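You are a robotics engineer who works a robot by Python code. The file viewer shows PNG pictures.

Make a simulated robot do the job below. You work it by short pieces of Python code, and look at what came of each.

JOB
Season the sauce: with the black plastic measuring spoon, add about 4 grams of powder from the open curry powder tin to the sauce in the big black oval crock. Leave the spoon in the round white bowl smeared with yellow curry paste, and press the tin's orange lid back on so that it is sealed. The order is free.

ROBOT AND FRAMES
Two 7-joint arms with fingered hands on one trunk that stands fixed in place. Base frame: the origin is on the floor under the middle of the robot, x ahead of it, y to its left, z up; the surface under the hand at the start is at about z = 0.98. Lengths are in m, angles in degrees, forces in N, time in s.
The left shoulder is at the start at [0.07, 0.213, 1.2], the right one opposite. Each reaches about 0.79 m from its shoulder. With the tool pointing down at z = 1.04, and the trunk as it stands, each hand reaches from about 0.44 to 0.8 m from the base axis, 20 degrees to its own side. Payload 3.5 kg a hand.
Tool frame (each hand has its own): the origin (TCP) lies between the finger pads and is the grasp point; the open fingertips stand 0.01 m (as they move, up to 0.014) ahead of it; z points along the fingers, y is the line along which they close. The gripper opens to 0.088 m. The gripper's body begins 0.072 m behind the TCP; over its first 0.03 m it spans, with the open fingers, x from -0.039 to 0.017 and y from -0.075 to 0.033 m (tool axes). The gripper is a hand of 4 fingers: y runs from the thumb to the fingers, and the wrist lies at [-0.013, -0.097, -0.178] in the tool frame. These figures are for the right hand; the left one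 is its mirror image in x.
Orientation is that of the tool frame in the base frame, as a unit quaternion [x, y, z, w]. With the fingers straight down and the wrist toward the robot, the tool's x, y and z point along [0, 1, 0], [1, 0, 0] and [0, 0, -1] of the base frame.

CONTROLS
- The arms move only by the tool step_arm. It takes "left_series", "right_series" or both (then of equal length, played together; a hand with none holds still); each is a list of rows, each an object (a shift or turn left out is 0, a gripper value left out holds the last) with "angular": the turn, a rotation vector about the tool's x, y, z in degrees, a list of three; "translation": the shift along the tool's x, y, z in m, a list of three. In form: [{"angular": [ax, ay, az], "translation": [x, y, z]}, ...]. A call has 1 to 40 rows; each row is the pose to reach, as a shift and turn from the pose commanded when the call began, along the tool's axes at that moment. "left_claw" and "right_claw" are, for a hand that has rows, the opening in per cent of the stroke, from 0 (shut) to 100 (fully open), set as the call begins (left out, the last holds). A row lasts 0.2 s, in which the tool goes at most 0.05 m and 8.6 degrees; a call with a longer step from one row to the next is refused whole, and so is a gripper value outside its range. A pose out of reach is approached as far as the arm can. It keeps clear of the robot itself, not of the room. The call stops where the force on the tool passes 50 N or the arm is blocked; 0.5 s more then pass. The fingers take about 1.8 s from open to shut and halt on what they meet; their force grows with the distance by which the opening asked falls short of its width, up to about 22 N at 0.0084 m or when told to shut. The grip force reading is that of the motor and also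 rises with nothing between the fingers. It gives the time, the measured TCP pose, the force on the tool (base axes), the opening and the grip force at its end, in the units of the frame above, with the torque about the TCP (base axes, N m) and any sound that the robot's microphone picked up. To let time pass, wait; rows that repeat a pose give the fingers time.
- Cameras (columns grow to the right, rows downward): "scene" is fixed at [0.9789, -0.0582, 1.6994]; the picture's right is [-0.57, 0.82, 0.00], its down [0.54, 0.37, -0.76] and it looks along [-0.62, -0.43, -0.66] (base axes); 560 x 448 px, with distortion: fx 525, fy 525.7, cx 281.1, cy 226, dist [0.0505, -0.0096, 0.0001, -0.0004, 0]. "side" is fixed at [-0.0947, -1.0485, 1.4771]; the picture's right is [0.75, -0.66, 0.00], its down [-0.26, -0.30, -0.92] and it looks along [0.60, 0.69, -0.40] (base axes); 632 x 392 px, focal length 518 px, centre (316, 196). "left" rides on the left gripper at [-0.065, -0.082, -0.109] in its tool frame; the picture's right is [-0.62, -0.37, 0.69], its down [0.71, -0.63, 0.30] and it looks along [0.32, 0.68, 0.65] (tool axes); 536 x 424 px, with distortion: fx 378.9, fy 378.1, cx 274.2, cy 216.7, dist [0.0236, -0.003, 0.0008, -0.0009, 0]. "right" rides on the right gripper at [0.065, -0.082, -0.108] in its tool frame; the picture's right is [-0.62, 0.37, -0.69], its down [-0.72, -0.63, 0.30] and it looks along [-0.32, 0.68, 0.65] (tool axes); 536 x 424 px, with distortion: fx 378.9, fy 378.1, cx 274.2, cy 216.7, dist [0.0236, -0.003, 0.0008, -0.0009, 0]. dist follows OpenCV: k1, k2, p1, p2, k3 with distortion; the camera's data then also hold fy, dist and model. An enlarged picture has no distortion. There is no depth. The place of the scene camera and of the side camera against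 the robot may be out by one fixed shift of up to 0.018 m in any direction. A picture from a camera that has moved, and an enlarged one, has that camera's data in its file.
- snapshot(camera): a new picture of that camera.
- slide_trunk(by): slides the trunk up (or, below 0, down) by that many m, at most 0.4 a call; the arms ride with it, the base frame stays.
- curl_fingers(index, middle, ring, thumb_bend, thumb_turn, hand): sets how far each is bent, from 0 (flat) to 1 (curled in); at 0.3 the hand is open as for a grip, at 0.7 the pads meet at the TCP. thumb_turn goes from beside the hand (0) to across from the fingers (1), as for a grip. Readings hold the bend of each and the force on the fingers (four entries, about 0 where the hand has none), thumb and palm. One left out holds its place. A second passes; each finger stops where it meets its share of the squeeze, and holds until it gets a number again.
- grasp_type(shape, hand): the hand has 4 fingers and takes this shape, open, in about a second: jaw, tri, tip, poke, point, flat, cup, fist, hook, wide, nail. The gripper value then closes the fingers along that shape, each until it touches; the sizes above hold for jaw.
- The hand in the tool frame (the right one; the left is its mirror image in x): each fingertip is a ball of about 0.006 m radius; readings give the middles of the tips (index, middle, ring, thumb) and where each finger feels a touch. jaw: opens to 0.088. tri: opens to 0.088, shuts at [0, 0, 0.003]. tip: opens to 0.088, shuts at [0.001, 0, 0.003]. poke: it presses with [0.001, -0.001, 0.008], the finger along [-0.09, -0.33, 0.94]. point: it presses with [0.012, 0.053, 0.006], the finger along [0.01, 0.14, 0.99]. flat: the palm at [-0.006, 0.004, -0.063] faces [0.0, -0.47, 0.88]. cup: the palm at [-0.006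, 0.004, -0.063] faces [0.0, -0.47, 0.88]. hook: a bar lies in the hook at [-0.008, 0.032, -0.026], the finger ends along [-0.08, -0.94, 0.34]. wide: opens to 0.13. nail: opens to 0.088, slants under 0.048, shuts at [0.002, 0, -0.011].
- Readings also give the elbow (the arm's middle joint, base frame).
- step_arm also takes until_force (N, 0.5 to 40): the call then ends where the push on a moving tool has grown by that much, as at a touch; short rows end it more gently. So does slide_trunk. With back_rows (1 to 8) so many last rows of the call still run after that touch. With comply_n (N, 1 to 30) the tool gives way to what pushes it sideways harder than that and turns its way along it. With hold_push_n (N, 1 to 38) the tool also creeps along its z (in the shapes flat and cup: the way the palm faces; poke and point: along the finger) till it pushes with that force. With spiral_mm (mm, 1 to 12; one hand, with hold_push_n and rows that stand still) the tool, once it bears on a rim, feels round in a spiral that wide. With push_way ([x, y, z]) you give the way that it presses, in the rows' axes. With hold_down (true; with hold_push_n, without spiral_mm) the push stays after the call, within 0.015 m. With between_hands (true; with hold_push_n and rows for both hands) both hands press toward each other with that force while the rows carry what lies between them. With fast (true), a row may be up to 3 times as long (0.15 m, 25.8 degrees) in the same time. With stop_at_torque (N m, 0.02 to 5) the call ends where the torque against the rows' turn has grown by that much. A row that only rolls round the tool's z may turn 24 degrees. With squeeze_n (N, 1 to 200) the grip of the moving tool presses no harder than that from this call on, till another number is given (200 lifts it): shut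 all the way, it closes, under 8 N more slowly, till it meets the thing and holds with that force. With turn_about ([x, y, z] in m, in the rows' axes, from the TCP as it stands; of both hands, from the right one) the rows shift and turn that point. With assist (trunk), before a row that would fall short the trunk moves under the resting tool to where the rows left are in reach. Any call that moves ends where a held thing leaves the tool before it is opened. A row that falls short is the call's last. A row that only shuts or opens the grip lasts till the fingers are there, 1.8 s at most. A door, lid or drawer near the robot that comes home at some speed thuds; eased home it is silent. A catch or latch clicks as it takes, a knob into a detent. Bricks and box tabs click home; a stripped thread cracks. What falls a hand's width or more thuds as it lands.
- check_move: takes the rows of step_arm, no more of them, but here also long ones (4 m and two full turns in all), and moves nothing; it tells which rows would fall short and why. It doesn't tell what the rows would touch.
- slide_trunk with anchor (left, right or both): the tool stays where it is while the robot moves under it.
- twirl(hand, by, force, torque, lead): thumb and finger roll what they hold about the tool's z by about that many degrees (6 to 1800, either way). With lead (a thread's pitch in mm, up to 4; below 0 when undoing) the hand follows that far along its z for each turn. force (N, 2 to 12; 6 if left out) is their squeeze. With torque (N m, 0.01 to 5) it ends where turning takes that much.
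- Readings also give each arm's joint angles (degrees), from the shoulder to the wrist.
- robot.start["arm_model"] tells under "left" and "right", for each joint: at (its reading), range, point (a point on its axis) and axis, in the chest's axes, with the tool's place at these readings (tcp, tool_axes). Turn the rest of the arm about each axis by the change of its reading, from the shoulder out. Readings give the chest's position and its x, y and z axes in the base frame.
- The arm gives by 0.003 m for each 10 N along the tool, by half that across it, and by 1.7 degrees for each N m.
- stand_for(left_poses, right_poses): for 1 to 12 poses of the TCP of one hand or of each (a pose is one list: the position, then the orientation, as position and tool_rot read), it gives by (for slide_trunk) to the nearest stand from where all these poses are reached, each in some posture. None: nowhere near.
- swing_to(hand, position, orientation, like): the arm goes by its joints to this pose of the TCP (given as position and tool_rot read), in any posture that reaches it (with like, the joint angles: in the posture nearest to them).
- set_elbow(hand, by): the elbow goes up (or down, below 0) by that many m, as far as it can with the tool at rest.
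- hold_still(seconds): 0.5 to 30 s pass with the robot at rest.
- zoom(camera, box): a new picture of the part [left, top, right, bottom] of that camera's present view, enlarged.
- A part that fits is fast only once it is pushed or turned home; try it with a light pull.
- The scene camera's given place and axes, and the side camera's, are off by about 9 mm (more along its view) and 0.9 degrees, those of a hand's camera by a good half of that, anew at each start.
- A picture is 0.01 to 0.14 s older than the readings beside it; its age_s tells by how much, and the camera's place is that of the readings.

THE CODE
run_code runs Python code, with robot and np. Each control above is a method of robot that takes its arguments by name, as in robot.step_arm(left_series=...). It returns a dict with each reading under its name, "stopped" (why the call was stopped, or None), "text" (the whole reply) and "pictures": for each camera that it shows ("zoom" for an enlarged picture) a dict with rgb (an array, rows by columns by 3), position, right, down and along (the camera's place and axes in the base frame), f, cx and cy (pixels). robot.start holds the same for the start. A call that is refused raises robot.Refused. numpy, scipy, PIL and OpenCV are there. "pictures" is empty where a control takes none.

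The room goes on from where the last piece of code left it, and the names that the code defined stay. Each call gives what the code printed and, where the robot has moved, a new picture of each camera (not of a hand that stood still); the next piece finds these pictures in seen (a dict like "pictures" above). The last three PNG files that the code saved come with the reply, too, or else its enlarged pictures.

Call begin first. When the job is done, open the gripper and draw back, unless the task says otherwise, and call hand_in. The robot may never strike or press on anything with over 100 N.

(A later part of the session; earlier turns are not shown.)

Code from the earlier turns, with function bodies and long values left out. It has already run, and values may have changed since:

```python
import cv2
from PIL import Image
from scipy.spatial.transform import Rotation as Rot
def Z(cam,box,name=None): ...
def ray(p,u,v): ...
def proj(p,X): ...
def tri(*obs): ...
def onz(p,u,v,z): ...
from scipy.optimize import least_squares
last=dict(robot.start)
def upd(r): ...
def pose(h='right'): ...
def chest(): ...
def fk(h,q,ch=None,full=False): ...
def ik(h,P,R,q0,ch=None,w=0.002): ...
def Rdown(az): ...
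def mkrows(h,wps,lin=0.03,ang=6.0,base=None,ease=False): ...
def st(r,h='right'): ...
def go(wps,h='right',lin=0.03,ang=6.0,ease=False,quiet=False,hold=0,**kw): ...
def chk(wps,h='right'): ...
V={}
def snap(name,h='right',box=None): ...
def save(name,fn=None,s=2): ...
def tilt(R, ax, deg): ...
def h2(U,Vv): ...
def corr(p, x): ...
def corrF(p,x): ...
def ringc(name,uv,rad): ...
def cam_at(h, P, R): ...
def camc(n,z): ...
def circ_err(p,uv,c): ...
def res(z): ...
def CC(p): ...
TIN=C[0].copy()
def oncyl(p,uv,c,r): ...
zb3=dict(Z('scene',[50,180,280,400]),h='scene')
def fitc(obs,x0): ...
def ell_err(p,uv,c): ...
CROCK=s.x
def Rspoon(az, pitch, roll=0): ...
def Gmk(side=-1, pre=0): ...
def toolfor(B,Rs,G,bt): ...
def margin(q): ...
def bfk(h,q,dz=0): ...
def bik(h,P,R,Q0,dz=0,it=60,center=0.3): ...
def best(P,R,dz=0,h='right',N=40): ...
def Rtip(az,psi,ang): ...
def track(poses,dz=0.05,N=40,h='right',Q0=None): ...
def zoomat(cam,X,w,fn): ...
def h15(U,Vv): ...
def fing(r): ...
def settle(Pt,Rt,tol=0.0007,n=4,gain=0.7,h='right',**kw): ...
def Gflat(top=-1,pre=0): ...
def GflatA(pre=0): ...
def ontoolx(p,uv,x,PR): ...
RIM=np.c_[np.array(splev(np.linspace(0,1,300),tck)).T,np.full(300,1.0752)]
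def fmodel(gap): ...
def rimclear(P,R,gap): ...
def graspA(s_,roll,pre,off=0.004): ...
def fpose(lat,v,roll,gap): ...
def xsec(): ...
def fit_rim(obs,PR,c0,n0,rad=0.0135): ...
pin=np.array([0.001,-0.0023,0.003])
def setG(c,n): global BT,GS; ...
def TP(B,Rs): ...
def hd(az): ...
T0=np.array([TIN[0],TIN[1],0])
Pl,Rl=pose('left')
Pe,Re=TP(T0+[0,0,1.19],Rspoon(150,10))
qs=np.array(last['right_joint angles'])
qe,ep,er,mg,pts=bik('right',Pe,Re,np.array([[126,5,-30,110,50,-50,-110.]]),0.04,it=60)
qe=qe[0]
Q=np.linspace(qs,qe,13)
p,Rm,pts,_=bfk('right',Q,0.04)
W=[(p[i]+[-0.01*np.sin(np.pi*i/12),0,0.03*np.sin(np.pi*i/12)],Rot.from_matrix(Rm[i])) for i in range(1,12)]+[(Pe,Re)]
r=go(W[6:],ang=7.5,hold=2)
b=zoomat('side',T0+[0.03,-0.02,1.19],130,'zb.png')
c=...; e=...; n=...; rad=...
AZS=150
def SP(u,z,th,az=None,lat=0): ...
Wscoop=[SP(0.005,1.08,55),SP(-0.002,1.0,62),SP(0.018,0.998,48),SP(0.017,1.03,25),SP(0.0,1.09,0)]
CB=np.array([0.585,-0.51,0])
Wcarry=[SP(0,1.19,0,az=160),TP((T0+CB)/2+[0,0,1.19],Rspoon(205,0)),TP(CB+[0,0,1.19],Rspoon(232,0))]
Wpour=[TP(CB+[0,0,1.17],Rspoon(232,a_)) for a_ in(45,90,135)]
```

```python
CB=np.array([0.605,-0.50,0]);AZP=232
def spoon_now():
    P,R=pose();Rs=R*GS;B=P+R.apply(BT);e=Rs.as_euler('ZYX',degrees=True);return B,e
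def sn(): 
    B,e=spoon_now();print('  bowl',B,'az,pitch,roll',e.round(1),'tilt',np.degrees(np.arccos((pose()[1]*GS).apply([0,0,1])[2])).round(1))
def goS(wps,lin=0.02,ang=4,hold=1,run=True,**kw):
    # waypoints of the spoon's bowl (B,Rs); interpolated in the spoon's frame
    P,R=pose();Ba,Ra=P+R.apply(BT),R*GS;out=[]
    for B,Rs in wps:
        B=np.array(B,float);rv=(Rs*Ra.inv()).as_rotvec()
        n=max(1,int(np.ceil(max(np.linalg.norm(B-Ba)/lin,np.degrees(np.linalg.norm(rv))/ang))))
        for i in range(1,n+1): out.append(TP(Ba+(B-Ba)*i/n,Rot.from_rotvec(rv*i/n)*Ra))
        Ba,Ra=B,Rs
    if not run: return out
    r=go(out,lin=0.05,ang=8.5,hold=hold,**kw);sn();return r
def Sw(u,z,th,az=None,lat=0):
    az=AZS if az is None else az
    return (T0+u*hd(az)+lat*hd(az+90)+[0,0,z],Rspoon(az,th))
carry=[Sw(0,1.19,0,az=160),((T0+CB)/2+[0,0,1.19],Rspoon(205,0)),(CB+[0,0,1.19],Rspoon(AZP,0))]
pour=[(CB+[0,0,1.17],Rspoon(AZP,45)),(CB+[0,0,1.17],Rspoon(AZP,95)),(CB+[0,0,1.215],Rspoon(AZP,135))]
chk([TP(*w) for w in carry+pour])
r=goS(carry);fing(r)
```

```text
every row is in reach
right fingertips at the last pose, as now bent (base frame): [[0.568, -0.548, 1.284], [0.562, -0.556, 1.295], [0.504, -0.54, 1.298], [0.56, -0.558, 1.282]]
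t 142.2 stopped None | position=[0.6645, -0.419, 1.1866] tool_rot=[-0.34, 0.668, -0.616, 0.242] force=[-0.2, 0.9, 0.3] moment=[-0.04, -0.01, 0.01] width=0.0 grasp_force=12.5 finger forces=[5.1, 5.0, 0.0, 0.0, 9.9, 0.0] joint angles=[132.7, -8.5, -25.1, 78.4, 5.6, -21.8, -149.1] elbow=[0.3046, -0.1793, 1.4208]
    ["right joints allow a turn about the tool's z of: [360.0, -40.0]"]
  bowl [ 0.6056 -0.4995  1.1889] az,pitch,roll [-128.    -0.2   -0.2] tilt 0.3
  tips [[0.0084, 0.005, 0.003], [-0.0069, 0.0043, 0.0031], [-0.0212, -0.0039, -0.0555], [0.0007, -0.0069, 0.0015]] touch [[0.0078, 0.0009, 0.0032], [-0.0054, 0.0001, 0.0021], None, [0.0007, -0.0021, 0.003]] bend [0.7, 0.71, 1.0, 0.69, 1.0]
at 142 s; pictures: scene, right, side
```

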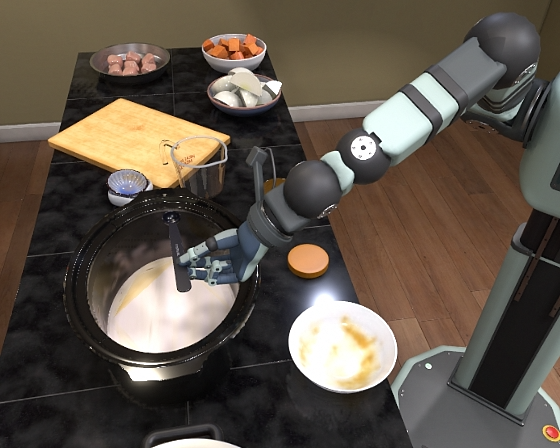

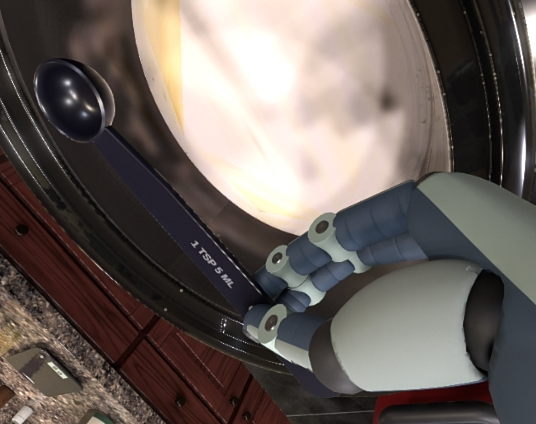

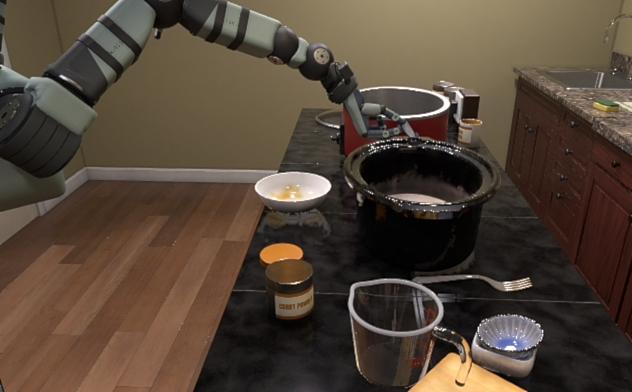

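```python
snap('r')
se=[(132,10),(140,80),(165,150),(215,205),(280,235),(410,5),(440,80),(452,150)]
ss=[(163,290),(310,154),(420,245),(215,190),(380,180),(175,245),(260,163)]
obs=[(V['r'],se),(zb3,ss)]
s=least_squares(lambda c:[ell_err(CC(p),uv,c) for p,l in obs for uv in l],[0.64,-0.49,1.02,0.13,0.1,0.7]);SAUCE=s.x;print(SAUCE,s.fun.round(1))
r=goS(pour[:2]);fing(r)
Image.fromarray(robot.snapshot(camera='side')['pictures']['side']['rgb']).save('s1.png')
r=goS(pour[2:],until_force=6);fing(r)
```

```text
[ 0.6482 -0.4743  1.0368  0.1208  0.0999  1.0266] [ 1.7 -2.   3.5  2.7 -4.7  1.7 -0.3  4.4  2.8  3.4 -6.3 -4.   0.4 -3.  -0.3]
t 148.5 stopped None | position=[0.5967, -0.5061, 1.2694] tool_rot=[0.194, 0.698, -0.183, 0.665] force=[-0.7, 0.5, 0.1] moment=[0.02, -0.02, 0.05] width=0.0 grasp_force=12.1 finger forces=[4.8, 5.6, 0.0, 0.0, 10.3, 0.0] joint angles=[161.6, 43.2, -29.2, 94.1, -45.4, 10.4, -136.5] elbow=[0.1591, -0.4261, 1.4265]
    ["right joints allow a turn about the tool's z of: [90.0, -120.0]"]
  bowl [ 0.6035 -0.5028  1.1699] az,pitch,roll [ 51.2  84.9 179.3] tilt 95.1
  tips [[0.0084, 0.005, 0.003], [-0.0069, 0.0043, 0.0031], [-0.0212, -0.0039, -0.0555], [0.0007, -0.0069, 0.0015]] touch [[0.008, 0.0007, 0.003], [-0.0063, -0.0002, 0.0021], None, [-0.0004, -0.0018, 0.0031]] bend [0.7, 0.71, 1.0, 0.69, 1.0]
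t 151.7 stopped None | position=[0.5605, -0.5536, 1.2866] tool_rot=[0.4, 0.566, 0.059, 0.718] force=[0.7, -0.1, -0.5] moment=[-0.01, 0.0, 0.0] width=0.0002 grasp_force=12.4 finger forces=[5.3, 4.2, 0.0, 0.1, 9.4, 0.0] joint angles=[156.9, 60.8, -26.8, 88.5, -70.3, 20.8, -125.6] elbow=[0.1453, -0.4783, 1.3489]
    ["right joints allow a turn about the tool's z of: [60.0, -170.0]"]
  bowl [ 0.6054 -0.5007  1.2149] az,pitch,roll [  52.3   44.8 -179.7] tilt 135.2
  tips [[0.0084, 0.005, 0.003], [-0.0082, 0.0033, 0.0027], [-0.0212, -0.0039, -0.0555], [0.0007, -0.0069, 0.0015]] touch [[0.0077, 0.0008, 0.003], [-0.0078, 0.0011, 0.0021], None, [0.0007, -0.0022, 0.0033]] bend [0.7, 0.71, 1.0, 0.69, 1.0]
at 152 s; pictures: scene, right, side, s1.png
```

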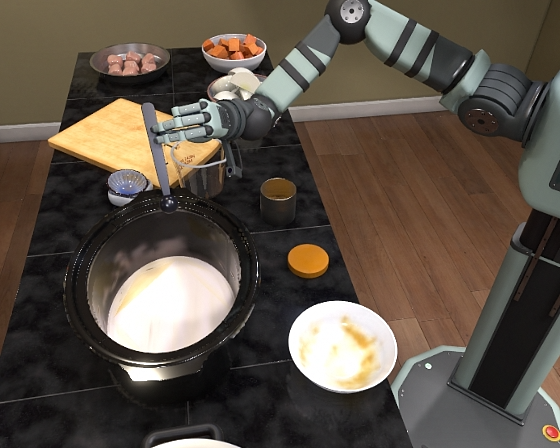

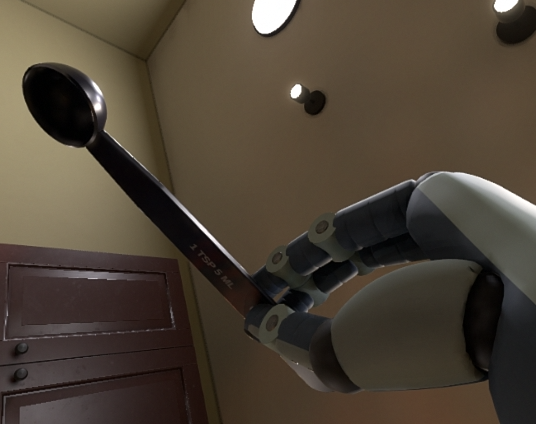

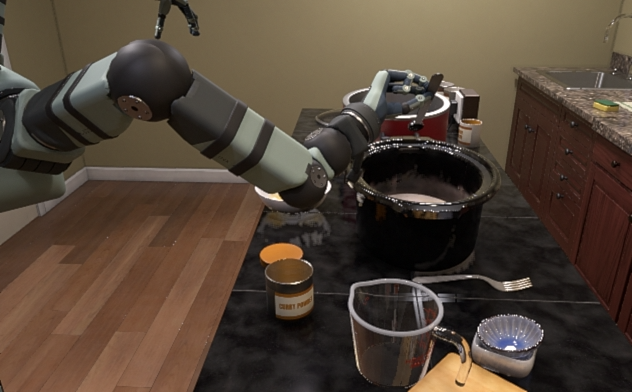

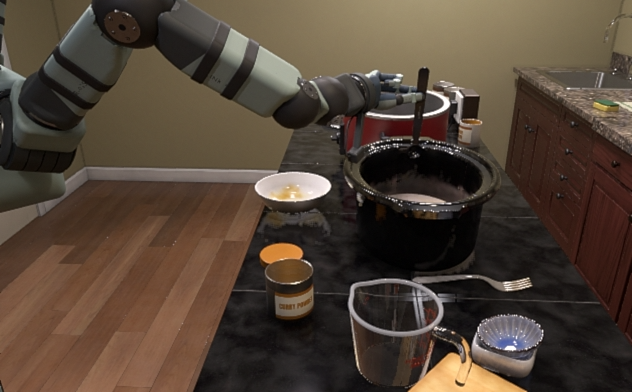

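```python
back=[(CB+[0,0,1.19],Rspoon(AZP,95)),(CB+[0,0,1.19],Rspoon(AZP,30))]
r=goS(back,ang=5,quiet=True)
r=goS([((T0+CB)/2+[0,0,1.19],Rspoon(200,25)),Sw(0,1.17,30,az=155)],ang=5,lin=0.025,quiet=True)
r=goS([Sw(0.0,1.07,58)],ang=4,lin=0.015,hold=2);fing(r)
def overlay(p,fn=None,s=1.5,tin=True):
    im=cv2.resize(p['rgb'],None,fx=s,fy=s,interpolation=cv2.INTER_CUBIC).copy();q=CC(p);P,R=pose();Rs=R*GS;B=P+R.apply(BT)
    th=np.linspace(0,2*np.pi,24,endpoint=False);c=np.c_[np.cos(th),np.sin(th),0*th]
    sets=[(B+Rs.apply(c*0.0135),(0,255,0))]
    if tin: sets.append((np.array([TIN[0],TIN[1],TIN[2]])+c*TIN[3],(0,200,255)))
    for X,col in sets:
        for u,v in proj(q,X): cv2.circle(im,(int(round((u+.5)*s-.5)),int(round((v+.5)*s-.5))),1,col,-1)
    if fn: Image.fromarray(im).save(fn)
    return im
def look(w=130,dz=0.0):
    global hb,sb_
    B,_=spoon_now();hb=snap('h_',box=[0,20,200,180]);overlay(hb,'hand.png')
    sb_=zoomat('side',(B+[TIN[0],TIN[1],1.05])/2+[0,0,dz],w,None);overlay(sb_,'side.png')
look()
```

```text
bowl [ 0.6039 -0.4981  1.1904] az,pitch,roll [-127.9   30.     0.3] tilt 30.0
  bowl [ 0.31   -0.5175  1.1716] az,pitch,roll [155.3  29.7   0.2] tilt 29.7
t 163.9 stopped None | position=[0.3585, -0.5399, 1.1537] tool_rot=[-0.477, -0.575, 0.646, -0.156] force=[-0.5, -0.2, 0.3] mean force=[-0.25, 0.26, -0.26] moment=[0.01, -0.01, 0.03] width=0.0 grasp_force=11.9 finger forces=[5.4, 4.6, 0.1, 0.0, 10.0, 0.0] joint angles=[138.4, -12.2, -32.9, 123.3, 28.4, 2.3, -51.3] elbow=[0.2823, -0.1668, 1.4428]
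    ["right joints allow a turn about the tool's z of: [230.0, -200.0]"]
  bowl [ 0.3099 -0.5153  1.0701] az,pitch,roll [149.8  58.1  -0.1] tilt 58.1
  tips [[0.0084, 0.005, 0.003], [-0.0076, 0.0048, 0.0033], [-0.0212, -0.0039, -0.0555], [0.0007, -0.0069, 0.0015]] touch [[0.0072, -0.0002, 0.0031], [-0.007, 0.0007, 0.0032], None, [0.0012, -0.0025, 0.0016]] bend [0.7, 0.71, 1.0, 0.7, 1.0]
at 164 s; pictures: scene, right, side, hand.png, side.png
```

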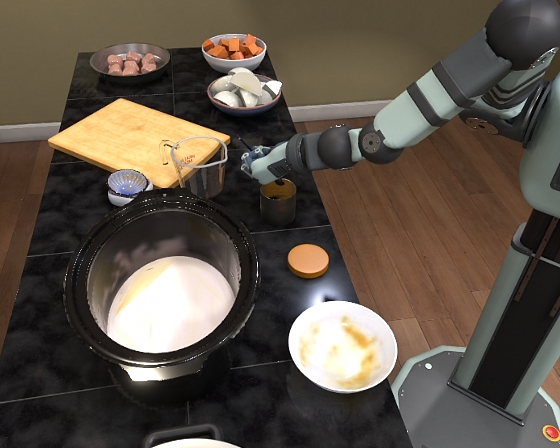

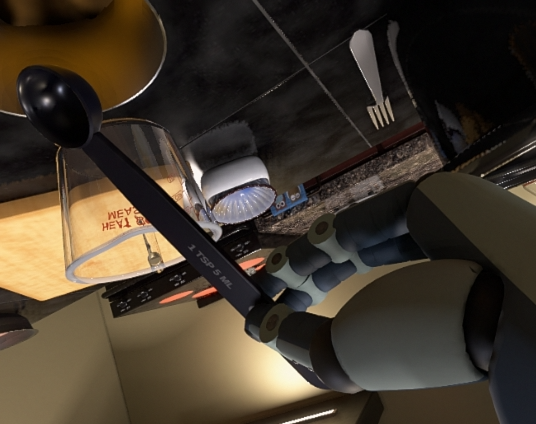

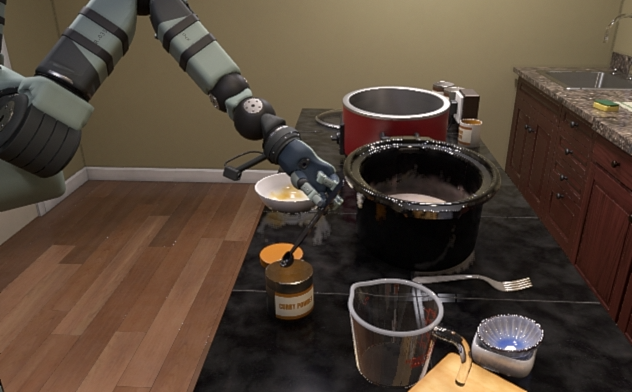

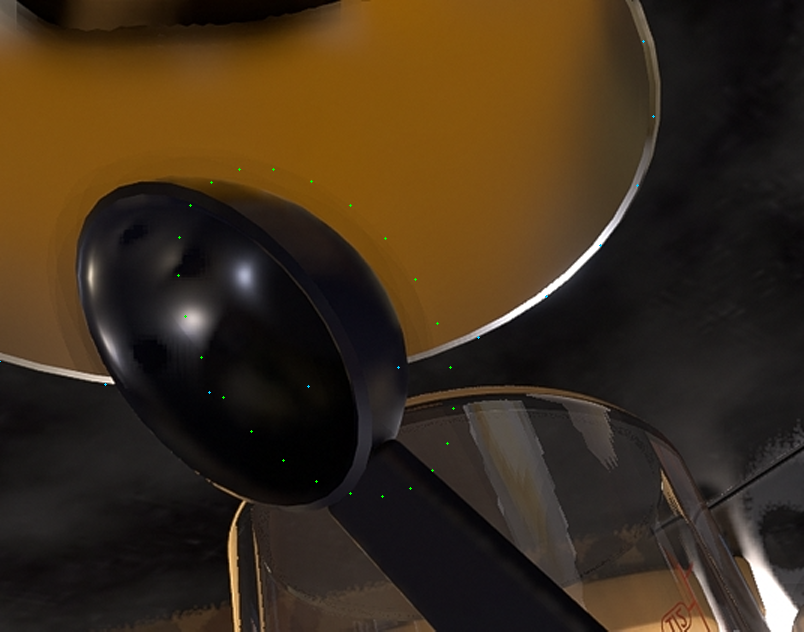

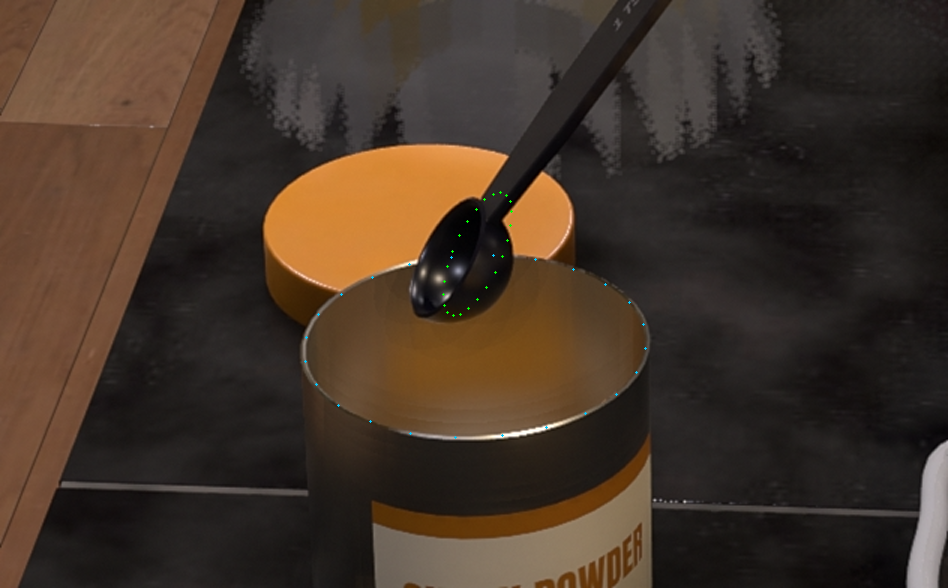

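```python
c,n,rad,e=fit_rim([(CC(hb),[h15(*x) for x in[(77,265),(95,205),(150,181),(230,205),(310,280),(360,370),(370,450),(310,508),(230,490),(150,430),(100,350)]],1),(CC(sb_),[h15(*x) for x in[(410,295),(420,255),(450,212),(478,198),(484,225),(465,275),(425,317)]],.8)],pose(),BT+[0,-0.005,0],GS.apply([0,0,1]))
print(c,n,rad,e.round(1),'old',BT);setG(c,n);sn()
overlay(hb,'hand.png');overlay(sb_,'side.png')
```

```text
[ 0.1019 -0.      0.0107] [ 0.0299 -0.9934 -0.1109] 0.013326200185498644 [-0.  -0.1 -0.  -0.   0.2  0.1 -0.2  0.   0.1 -0.1  0.2 -0.  -0.   0.3 -0.2  0.   0.3 -0.  -0.2] old [0.0992 0.0061 0.009 ]
  bowl [ 0.3032 -0.514   1.0713] az,pitch,roll [152.   54.6   1. ] tilt 54.6
at 164 s; pictures: hand.png, side.png
```

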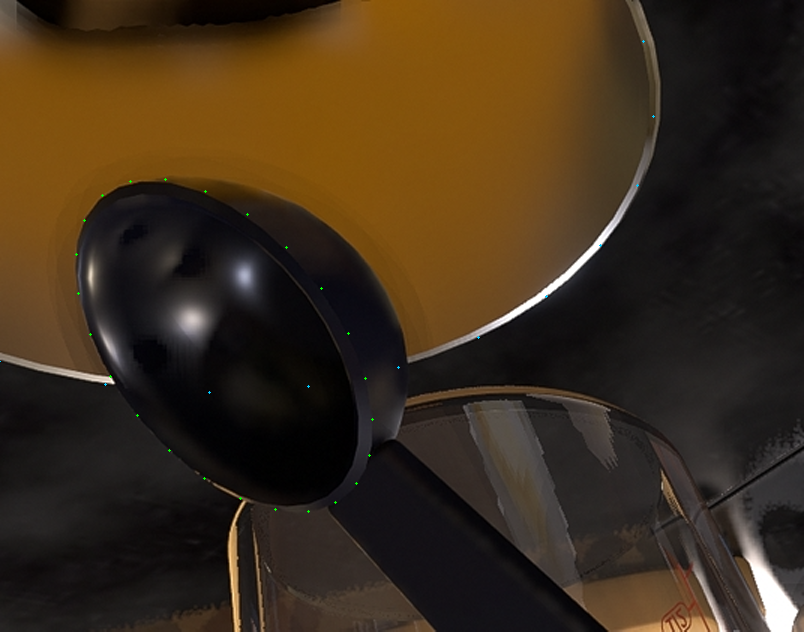

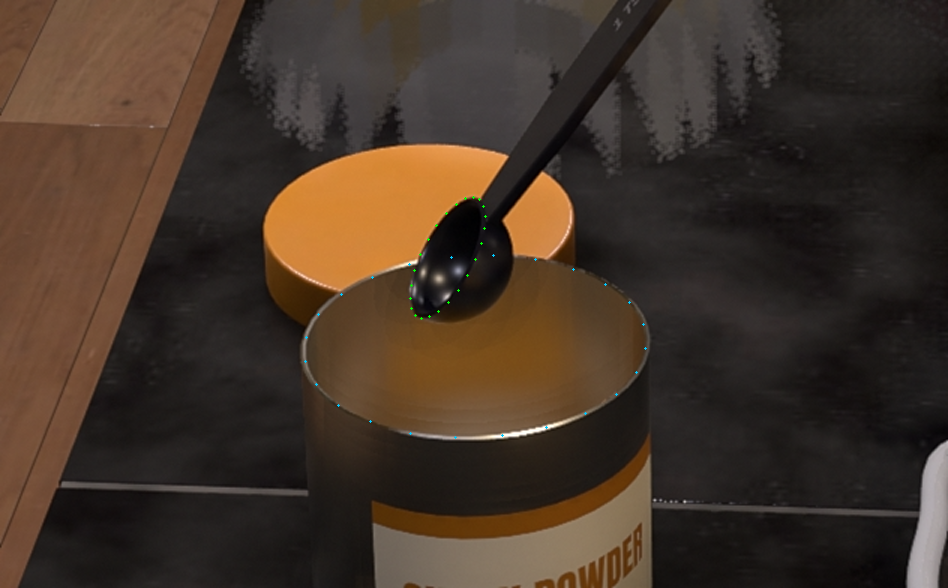

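```python
setG([0.1015,0.0015,0.0103],[0.045,-0.992,-0.115])
def boxpts(x,y,z): return np.array([[a,b,c] for a in np.linspace(*x,3) for b in np.linspace(*y,4) for c in np.linspace(*z,3)])
def sph(c,r):
    d=np.array([[a,b,c_] for a in(-1,0,1) for b in(-1,0,1) for c_ in(-1,0,1) if (a,b,c_)!=(0,0,0)],float);return np.array(c)+r*d/np.linalg.norm(d,axis=1)[:,None]
HAND=np.concatenate([boxpts((-0.039,0.02),(-0.05,0.05),(-0.072,-0.02)),boxpts((-0.039,0.02),(-0.075,0.033),(-0.102,-0.072)),sph([-0.013,-0.06,-0.13],0.045),sph([-0.013,-0.097,-0.178],0.045),sph([0.075,-0.088,-0.115],0.025),[[-0.052,0,0]]])
def crock_clear(X):
    d=X[:,:2]-CROCK[:2];a=CROCK[5];u=d@[np.cos(a),np.sin(a)];v=d@[-np.sin(a),np.cos(a)]
    nr=np.hypot(u/0.18,v/0.142);dh=(nr-1)*np.hypot(u,v)/nr
    dhh=np.hypot(np.maximum(np.abs(u)-0.205,0),np.maximum(np.abs(v)-0.055,0));dh=np.minimum(dh,dhh)
    return np.hypot(np.maximum(dh,0),np.maximum(X[:,2]-1.128,0)).min()
CUPC=RIM[:,:2].mean(0)
def cup_clear(X): return np.hypot(np.maximum(np.linalg.norm(X[:,:2]-CUPC,axis=1)-0.068,0),np.maximum(X[:,2]-1.08,0)).min()
AZS=155
path=[(-0.003,1.04,65),(-0.006,1.0,68),(0.008,0.9985,57.5),(0.020,0.999,49),(0.0195,1.012,41),(0.018,1.03,28),(0.014,1.06,20),(0.004,1.11,10),(0,1.15,0)]
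for u,z,th in path:
    P_,R_=TP(*Sw(u,z,th));X=P_+R_.apply(HAND);t=np.radians(th)
    print(u,z,th,'rim',round((u+0.0333)*np.sin(t)-(1.0496-z)*np.cos(t)-0.003,4),'crock',crock_clear(X).round(3),'cup',cup_clear(X).round(3),'zmin',X[:,2].min().round(3))
chk([TP(*Sw(*w)) for w in path])
```

```text
-0.003 1.04 65 rim 0.0204 crock 0.053 cup 0.124 zmin 1.094
-0.006 1.0 68 rim 0.0037 crock 0.05 cup 0.113 zmin 1.051
0.008 0.9985 57.5 rim 0.0044 crock 0.045 cup 0.104 zmin 1.041
0.02 0.999 49 rim 0.004 crock 0.044 cup 0.098 zmin 1.029
0.0195 1.012 41 rim 0.0033 crock 0.033 cup 0.097 zmin 1.029
0.018 1.03 28 rim 0.0038 crock 0.022 cup 0.095 zmin 1.026
0.014 1.06 20 rim 0.023 crock 0.014 cup 0.099 zmin 1.042
0.004 1.11 10 rim 0.063 crock 0.001 cup 0.112 zmin 1.077
0 1.15 0 rim 0.0974 crock 0.0 cup 0.12 zmin 1.099
every row is in reach
right fingertips at the last pose, as now bent (base frame): [[0.393, -0.554, 1.143], [0.406, -0.561, 1.142], [0.446, -0.519, 1.157], [0.399, -0.558, 1.153]]
at 164 s; pictures: scene, side
```

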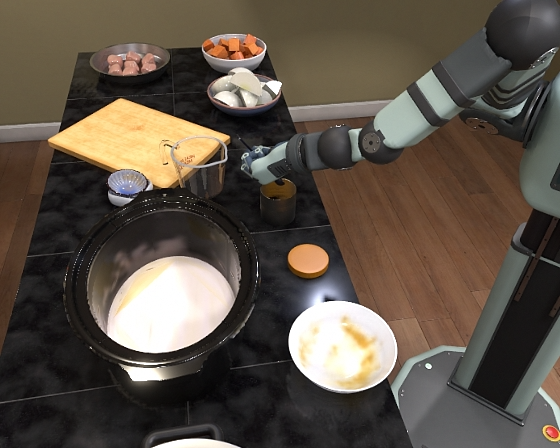

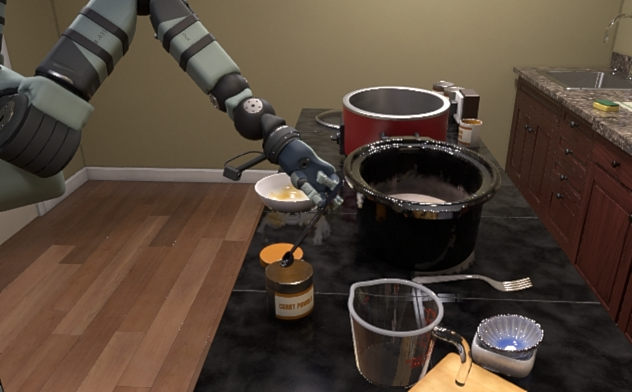

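```python
AZS=162
path=[(-0.003,1.04,64,158),(-0.005,1.0,67,158),(0.008,0.9985,57.5,160),(0.020,0.999,49,162),(0.0195,1.012,41,164),(0.018,1.03,28,168),(0.014,1.06,18,174),(0.004,1.10,8,180),(0,1.13,0,185)]
for w in path:
    P_,R_=TP(*Sw(*w));X=P_+R_.apply(HAND)
    print(w,'crock',crock_clear(X).round(3),'cup',cup_clear(X).round(3),'zmin',X[:,2].min().round(3))
CB=np.array([0.612,-0.497,0])
carry=[Sw(0,1.205,0,az=185),((T0+CB)/2+[0,0,1.205],Rspoon(212,0)),(CB+[0,0,1.205],Rspoon(AZP,0))]
pour=[(CB+[0,0,1.185],Rspoon(AZP,18)),(CB+[0,0,1.16],Rspoon(AZP,45)),(CB+[0,0,1.17],Rspoon(AZP,95)),(CB+[0,0,1.225],Rspoon(AZP,135))]
for w in carry+pour:
    P_,R_=TP(*w);X=P_+R_.apply(HAND);print('crock',crock_clear(X).round(3),'cup',cup_clear(X).round(3))
chk([TP(*Sw(*w)) for w in path])
chk([TP(*Sw(*w)) for w in path[-3:]]+[TP(*w) for w in carry+pour])
```

```text
(-0.003, 1.04, 64, 158) crock 0.053 cup 0.128 zmin 1.092
(-0.005, 1.0, 67, 158) crock 0.052 cup 0.115 zmin 1.052
(0.008, 0.9985, 57.5, 160) crock 0.05 cup 0.11 zmin 1.041
(0.02, 0.999, 49, 162) crock 0.051 cup 0.108 zmin 1.029
(0.0195, 1.012, 41, 164) crock 0.043 cup 0.111 zmin 1.029
(0.018, 1.03, 28, 168) crock 0.037 cup 0.121 zmin 1.026
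(0.014, 1.06, 18, 174) crock 0.036 cup 0.139 zmin 1.039
(0.004, 1.1, 8, 180) crock 0.023 cup 0.154 zmin 1.063
(0, 1.13, 0, 185) crock 0.02 cup 0.163 zmin 1.079
crock 0.048 cup 0.18
crock 0.026 cup 0.266
crock 0.026 cup 0.357
crock 0.036 cup 0.324
crock 0.055 cup 0.262
crock 0.052 cup 0.178
crock 0.033 cup 0.149
every row is in reach
right fingertips at the last pose, as now bent (base frame): [[0.4, -0.506, 1.123], [0.415, -0.506, 1.122], [0.429, -0.449, 1.137], [0.408, -0.506, 1.134]]
every row is in reach
right fingertips at the last pose, as now bent (base frame): [[0.572, -0.544, 1.296], [0.566, -0.552, 1.307], [0.508, -0.537, 1.309], [0.564, -0.555, 1.294]]
at 164 s; pictures: scene, side
```

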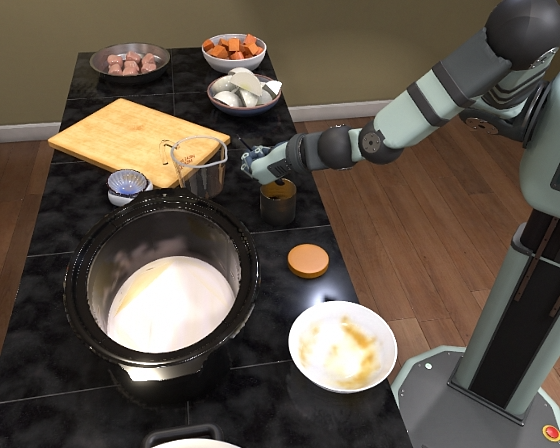

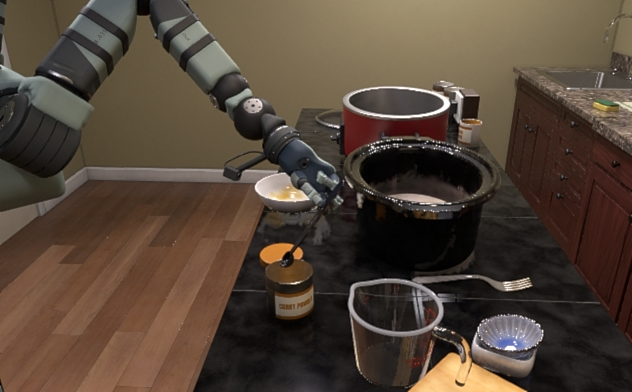

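```python
r=goS([Sw(*path[0])],lin=0.01,ang=3,hold=1)
r=goS([Sw(*path[1])],lin=0.004,ang=2,hold=2,until_force=2.5);fing(r)
snap('s');overlay(V['s'],'hand.png',s=2)
sb_=zoomat('side',T0+[0.01,0,1.055],150,None);overlay(sb_,'side.png')
```

```text
t 165.3 stopped None | position=[0.353, -0.5318, 1.1302] tool_rot=[-0.478, -0.573, 0.617, -0.251] force=[-0.1, 0.2, 0.1] moment=[0.03, -0.02, 0.0] width=0.0 grasp_force=11.7 finger forces=[5.4, 4.7, 0.1, 0.1, 10.0, 0.0] joint angles=[135.7, -10.9, -28.4, 132.1, 35.2, 21.4, -38.4] elbow=[0.2931, -0.1726, 1.4307]
    ["right joints allow a turn about the tool's z of: [240.0, -210.0]"]
  bowl [ 0.3088 -0.5177  1.0393] az,pitch,roll [158.4  64.1   0.3] tilt 64.1
t 167.9 stopped None | position=[0.3533, -0.5298, 1.094] tool_rot=[-0.491, -0.562, 0.609, -0.267] force=[0.7, -0.4, 0.8] mean force=[0.25, 0.08, 0.19] moment=[0.01, 0.0, 0.0] width=0.0 grasp_force=12.6 finger forces=[4.8, 5.2, 0.1, 0.0, 10.2, 0.1] joint angles=[126.1, -10.8, -26.9, 131.1, 40.2, 25.1, -25.9] elbow=[0.319, -0.1711, 1.3901]
    ["right joints allow a turn about the tool's z of: [230.0, -220.0]"]
  bowl [ 0.3135 -0.5169  1.0009] az,pitch,roll [157.6  67.   -0.5] tilt 67.0
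  tips [[0.0082, 0.0047, 0.0035], [-0.0076, 0.0048, 0.0033], [-0.0212, -0.0039, -0.0555], [-0.0002, -0.0054, 0.0014]] touch [[0.0072, 0.0014, 0.0033], [-0.0067, 0.0015, 0.003], None, [0.0005, -0.0019, 0.0017]] bend [0.7, 0.7, 1.0, 0.7, 1.0]
at 169 s; pictures: scene, right, side, hand.png, side.png
```

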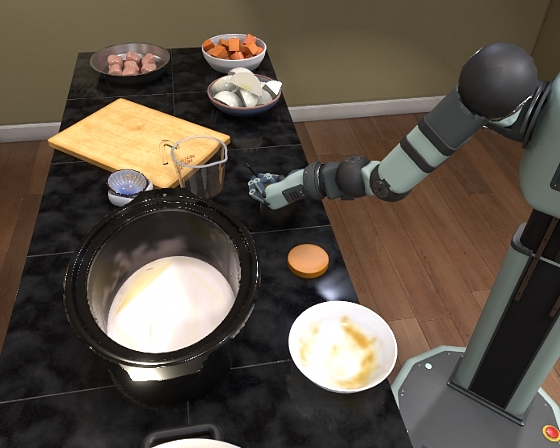

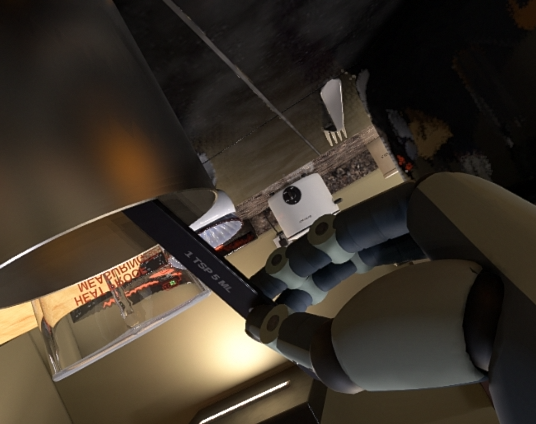

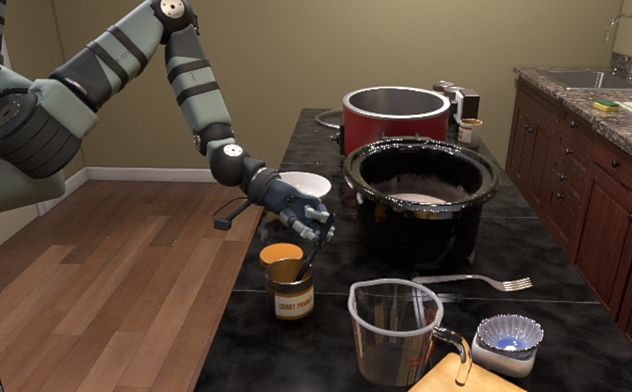

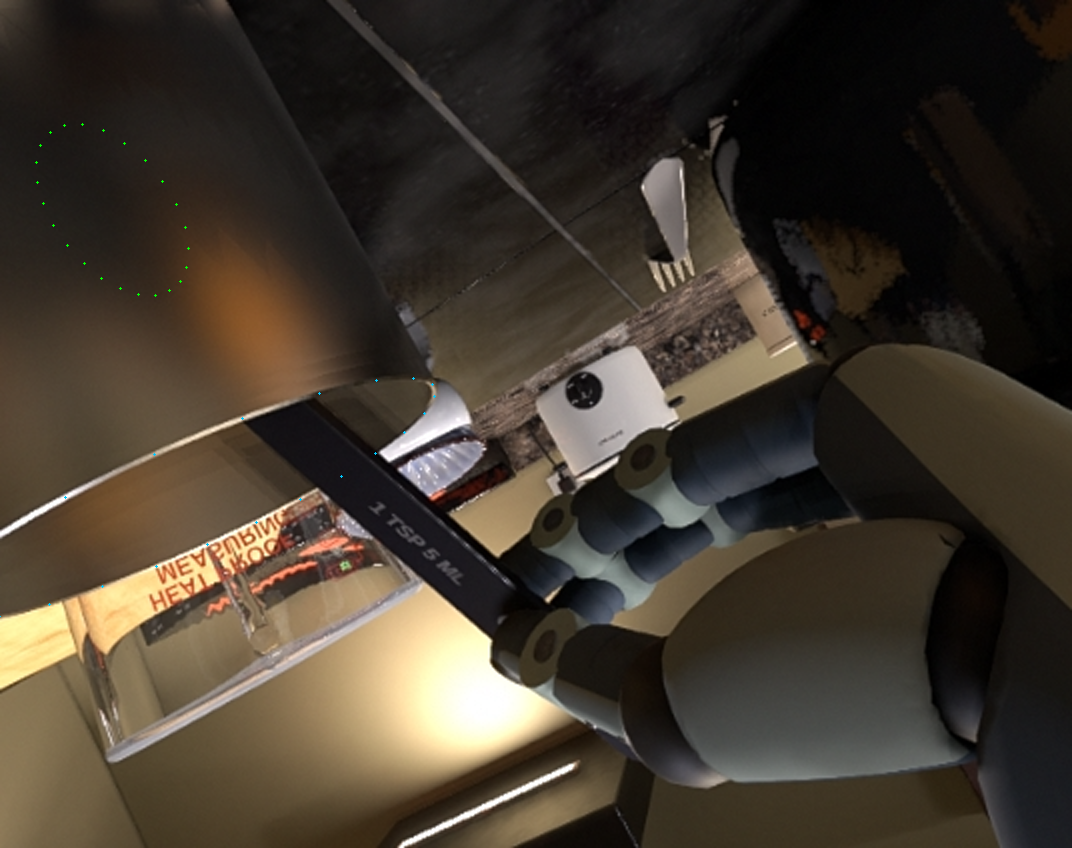

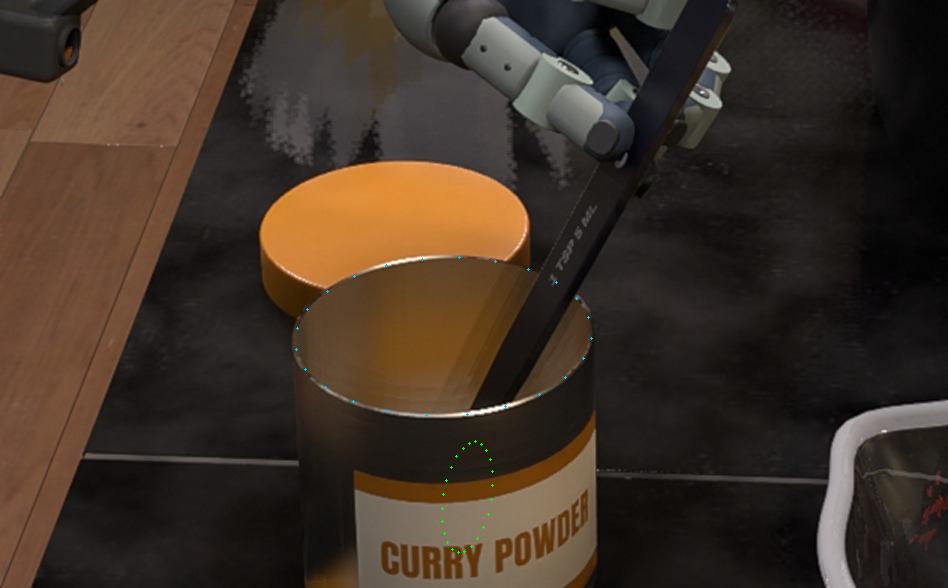

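```python
# handle edge model in spoon frame (origin bowl centre): half width by distance from bowl
def hw(d): return np.interp(d,[0.0135,0.043,0.0965,0.135],[0.0052,0.0075,0.0085,0.009])
def edge_model(side,dn=0):
    d=np.linspace(0.014,0.135,120);return np.c_[-d,side*hw(d),np.full(120,dn)]
def spoon_from(x):
    Gd=GS*Rot.from_rotvec([x[2],x[0],x[1]]);L=np.linalg.norm(BT-pin)
    return Gd,pin+Gd.apply([L,0,0])
def draw_handle(p,x,fn,s):
    im=overlay(p,None,s);P,R=pose();Gd,B=spoon_from(x)
    for sd_ in(1,-1):
        for u,v in proj(CC(p),P+R.apply(B+Gd.apply(edge_model(sd_)[::4]))): cv2.circle(im,(int(round((u+.5)*s-.5)),int(round((v+.5)*s-.5))),1,(255,60,60),-1)
    Image.fromarray(im).save(fn)
def fit_handle(obs):
    P,R=pose()
    def f(x):
        Gd,B=spoon_from(x);e=[]
        for p,sd_,l in obs:
            q=CC(p);pp=proj(q,P+R.apply(B+Gd.apply(edge_model(sd_))));sc=np.linalg.norm(P-q['position'])/q['f']*1000
            for uv in l:
                i=np.clip(np.linalg.norm(pp-uv,axis=1).argmin(),1,118);t=pp[i+1]-pp[i-1];nn=np.array([t[1],-t[0]])/np.linalg.norm(t);e.append(sc*nn@(uv-pp[i]))
        return np.r_[e,x[2]*5]
    s=least_squares(f,np.zeros(3));return s.x,s.fun
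print(GS.as_matrix()[:,1])
x,e=fit_handle([(V['s'],1,[h2(243,420),h2(370,531),h2(485,628)]),(sb_,-1,[h15(470,408),h15(540,272),h15(600,165)])])
print(np.degrees(x),e.round(1));Gd,B=spoon_from(x);P,R=pose();Bw=P+R.apply(B);print(B,Bw,(Bw-T0)@hd(158),(Bw-T0)@hd(248))
draw_handle(V['s'],x,'hand.png',2);draw_handle(sb_,x,'side.png',1.5)
```

```text
[-0.0675 -0.1179  0.9907]
[-4.4062 -0.2436 14.1552] [-0.2  0.3  1.1  0.3 -0.3 -1.5  1.2]
[ 0.1016 -0.0059  0.008 ] [ 0.3076 -0.513   1.0042] 0.0018251217708352657 -0.002383386455479106
at 169 s; pictures: hand.png, side.png
```

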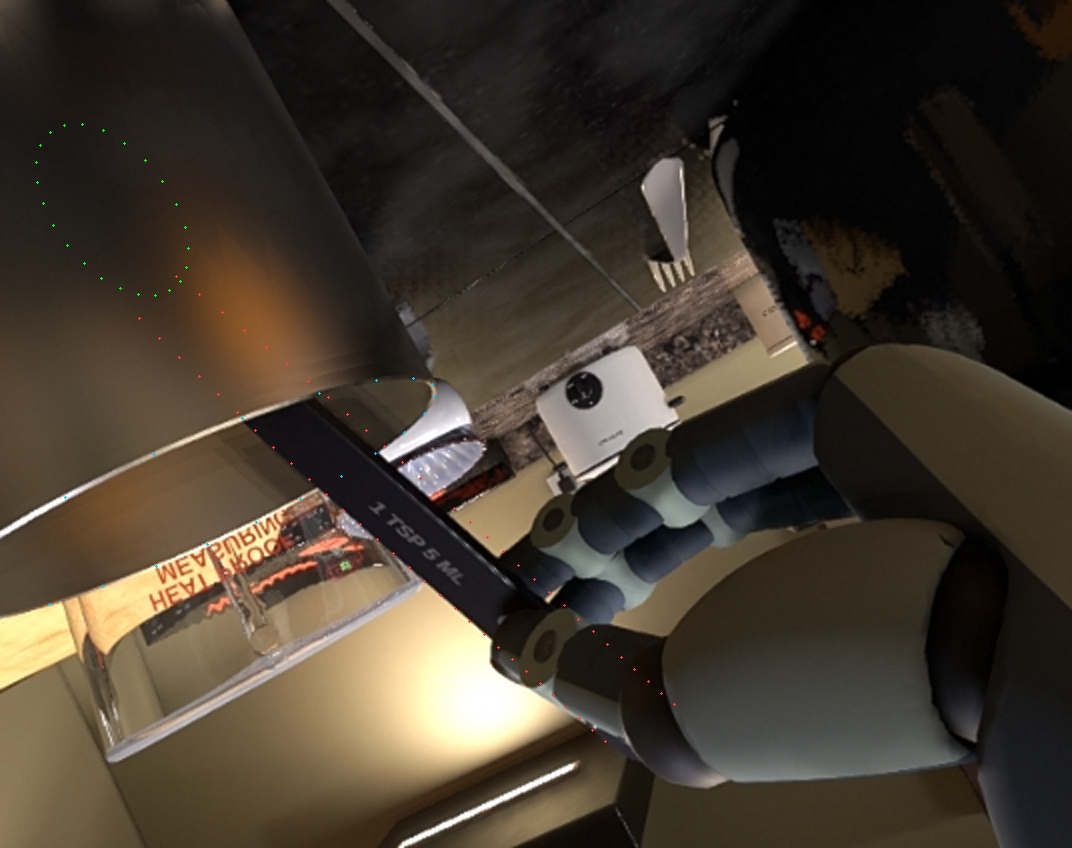

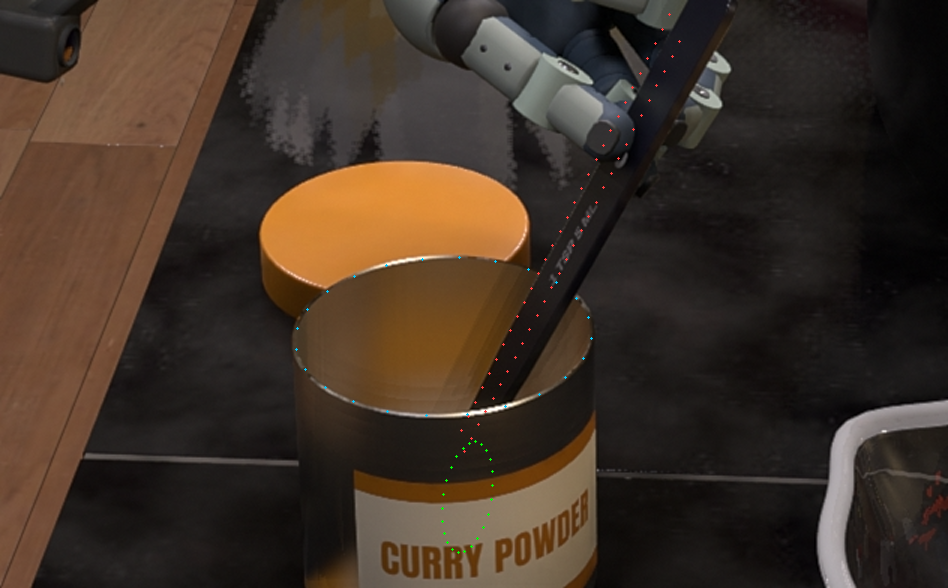

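```python
setG([0.1017,-0.004,0.0100],[0.0,-0.993,-0.115])
r=goS([Sw(0.001,0.9995,62,158),Sw(*path[2]),Sw(0.018,0.999,50,162)],lin=0.003,ang=2,hold=2,until_force=2.5);fing(r)
snap('s');draw_handle(V['s'],np.zeros(3),'hand.png',2)
sb_=zoomat('side',T0+[0.01,0,1.055],150,None);draw_handle(sb_,np.zeros(3),'side.png',1.5)
```

```text
t 174.8 stopped None | position=[0.3559, -0.528, 1.0747] tool_rot=[-0.411, -0.627, 0.631, -0.201] force=[0.6, 0.0, 0.2] mean force=[0.5, -0.32, 0.43] moment=[0.01, 0.02, 0.02] width=0.0 grasp_force=11.8 finger forces=[5.3, 4.6, 0.1, 0.0, 9.9, 0.1] joint angles=[129.7, -6.8, -26.2, 128.6, 32.9, 20.9, -46.8] elbow=[0.3132, -0.1899, 1.4072]
    ["right joints allow a turn about the tool's z of: [240.0, -200.0]"]
  bowl [ 0.291  -0.5104  0.9976] az,pitch,roll [162.2  50.    0.4] tilt 50.0
  tips [[0.0082, 0.0047, 0.0035], [-0.0078, 0.0042, 0.0043], [-0.0212, -0.0039, -0.0555], [0.0011, -0.006, 0.0017]] touch [[0.0077, 0.0007, 0.0032], [-0.0081, 0.0008, 0.0022], None, [0.0008, -0.0012, 0.0027]] bend [0.7, 0.7, 1.0, 0.7, 1.0]
at 176 s; pictures: scene, right, side, hand.png, side.png
```

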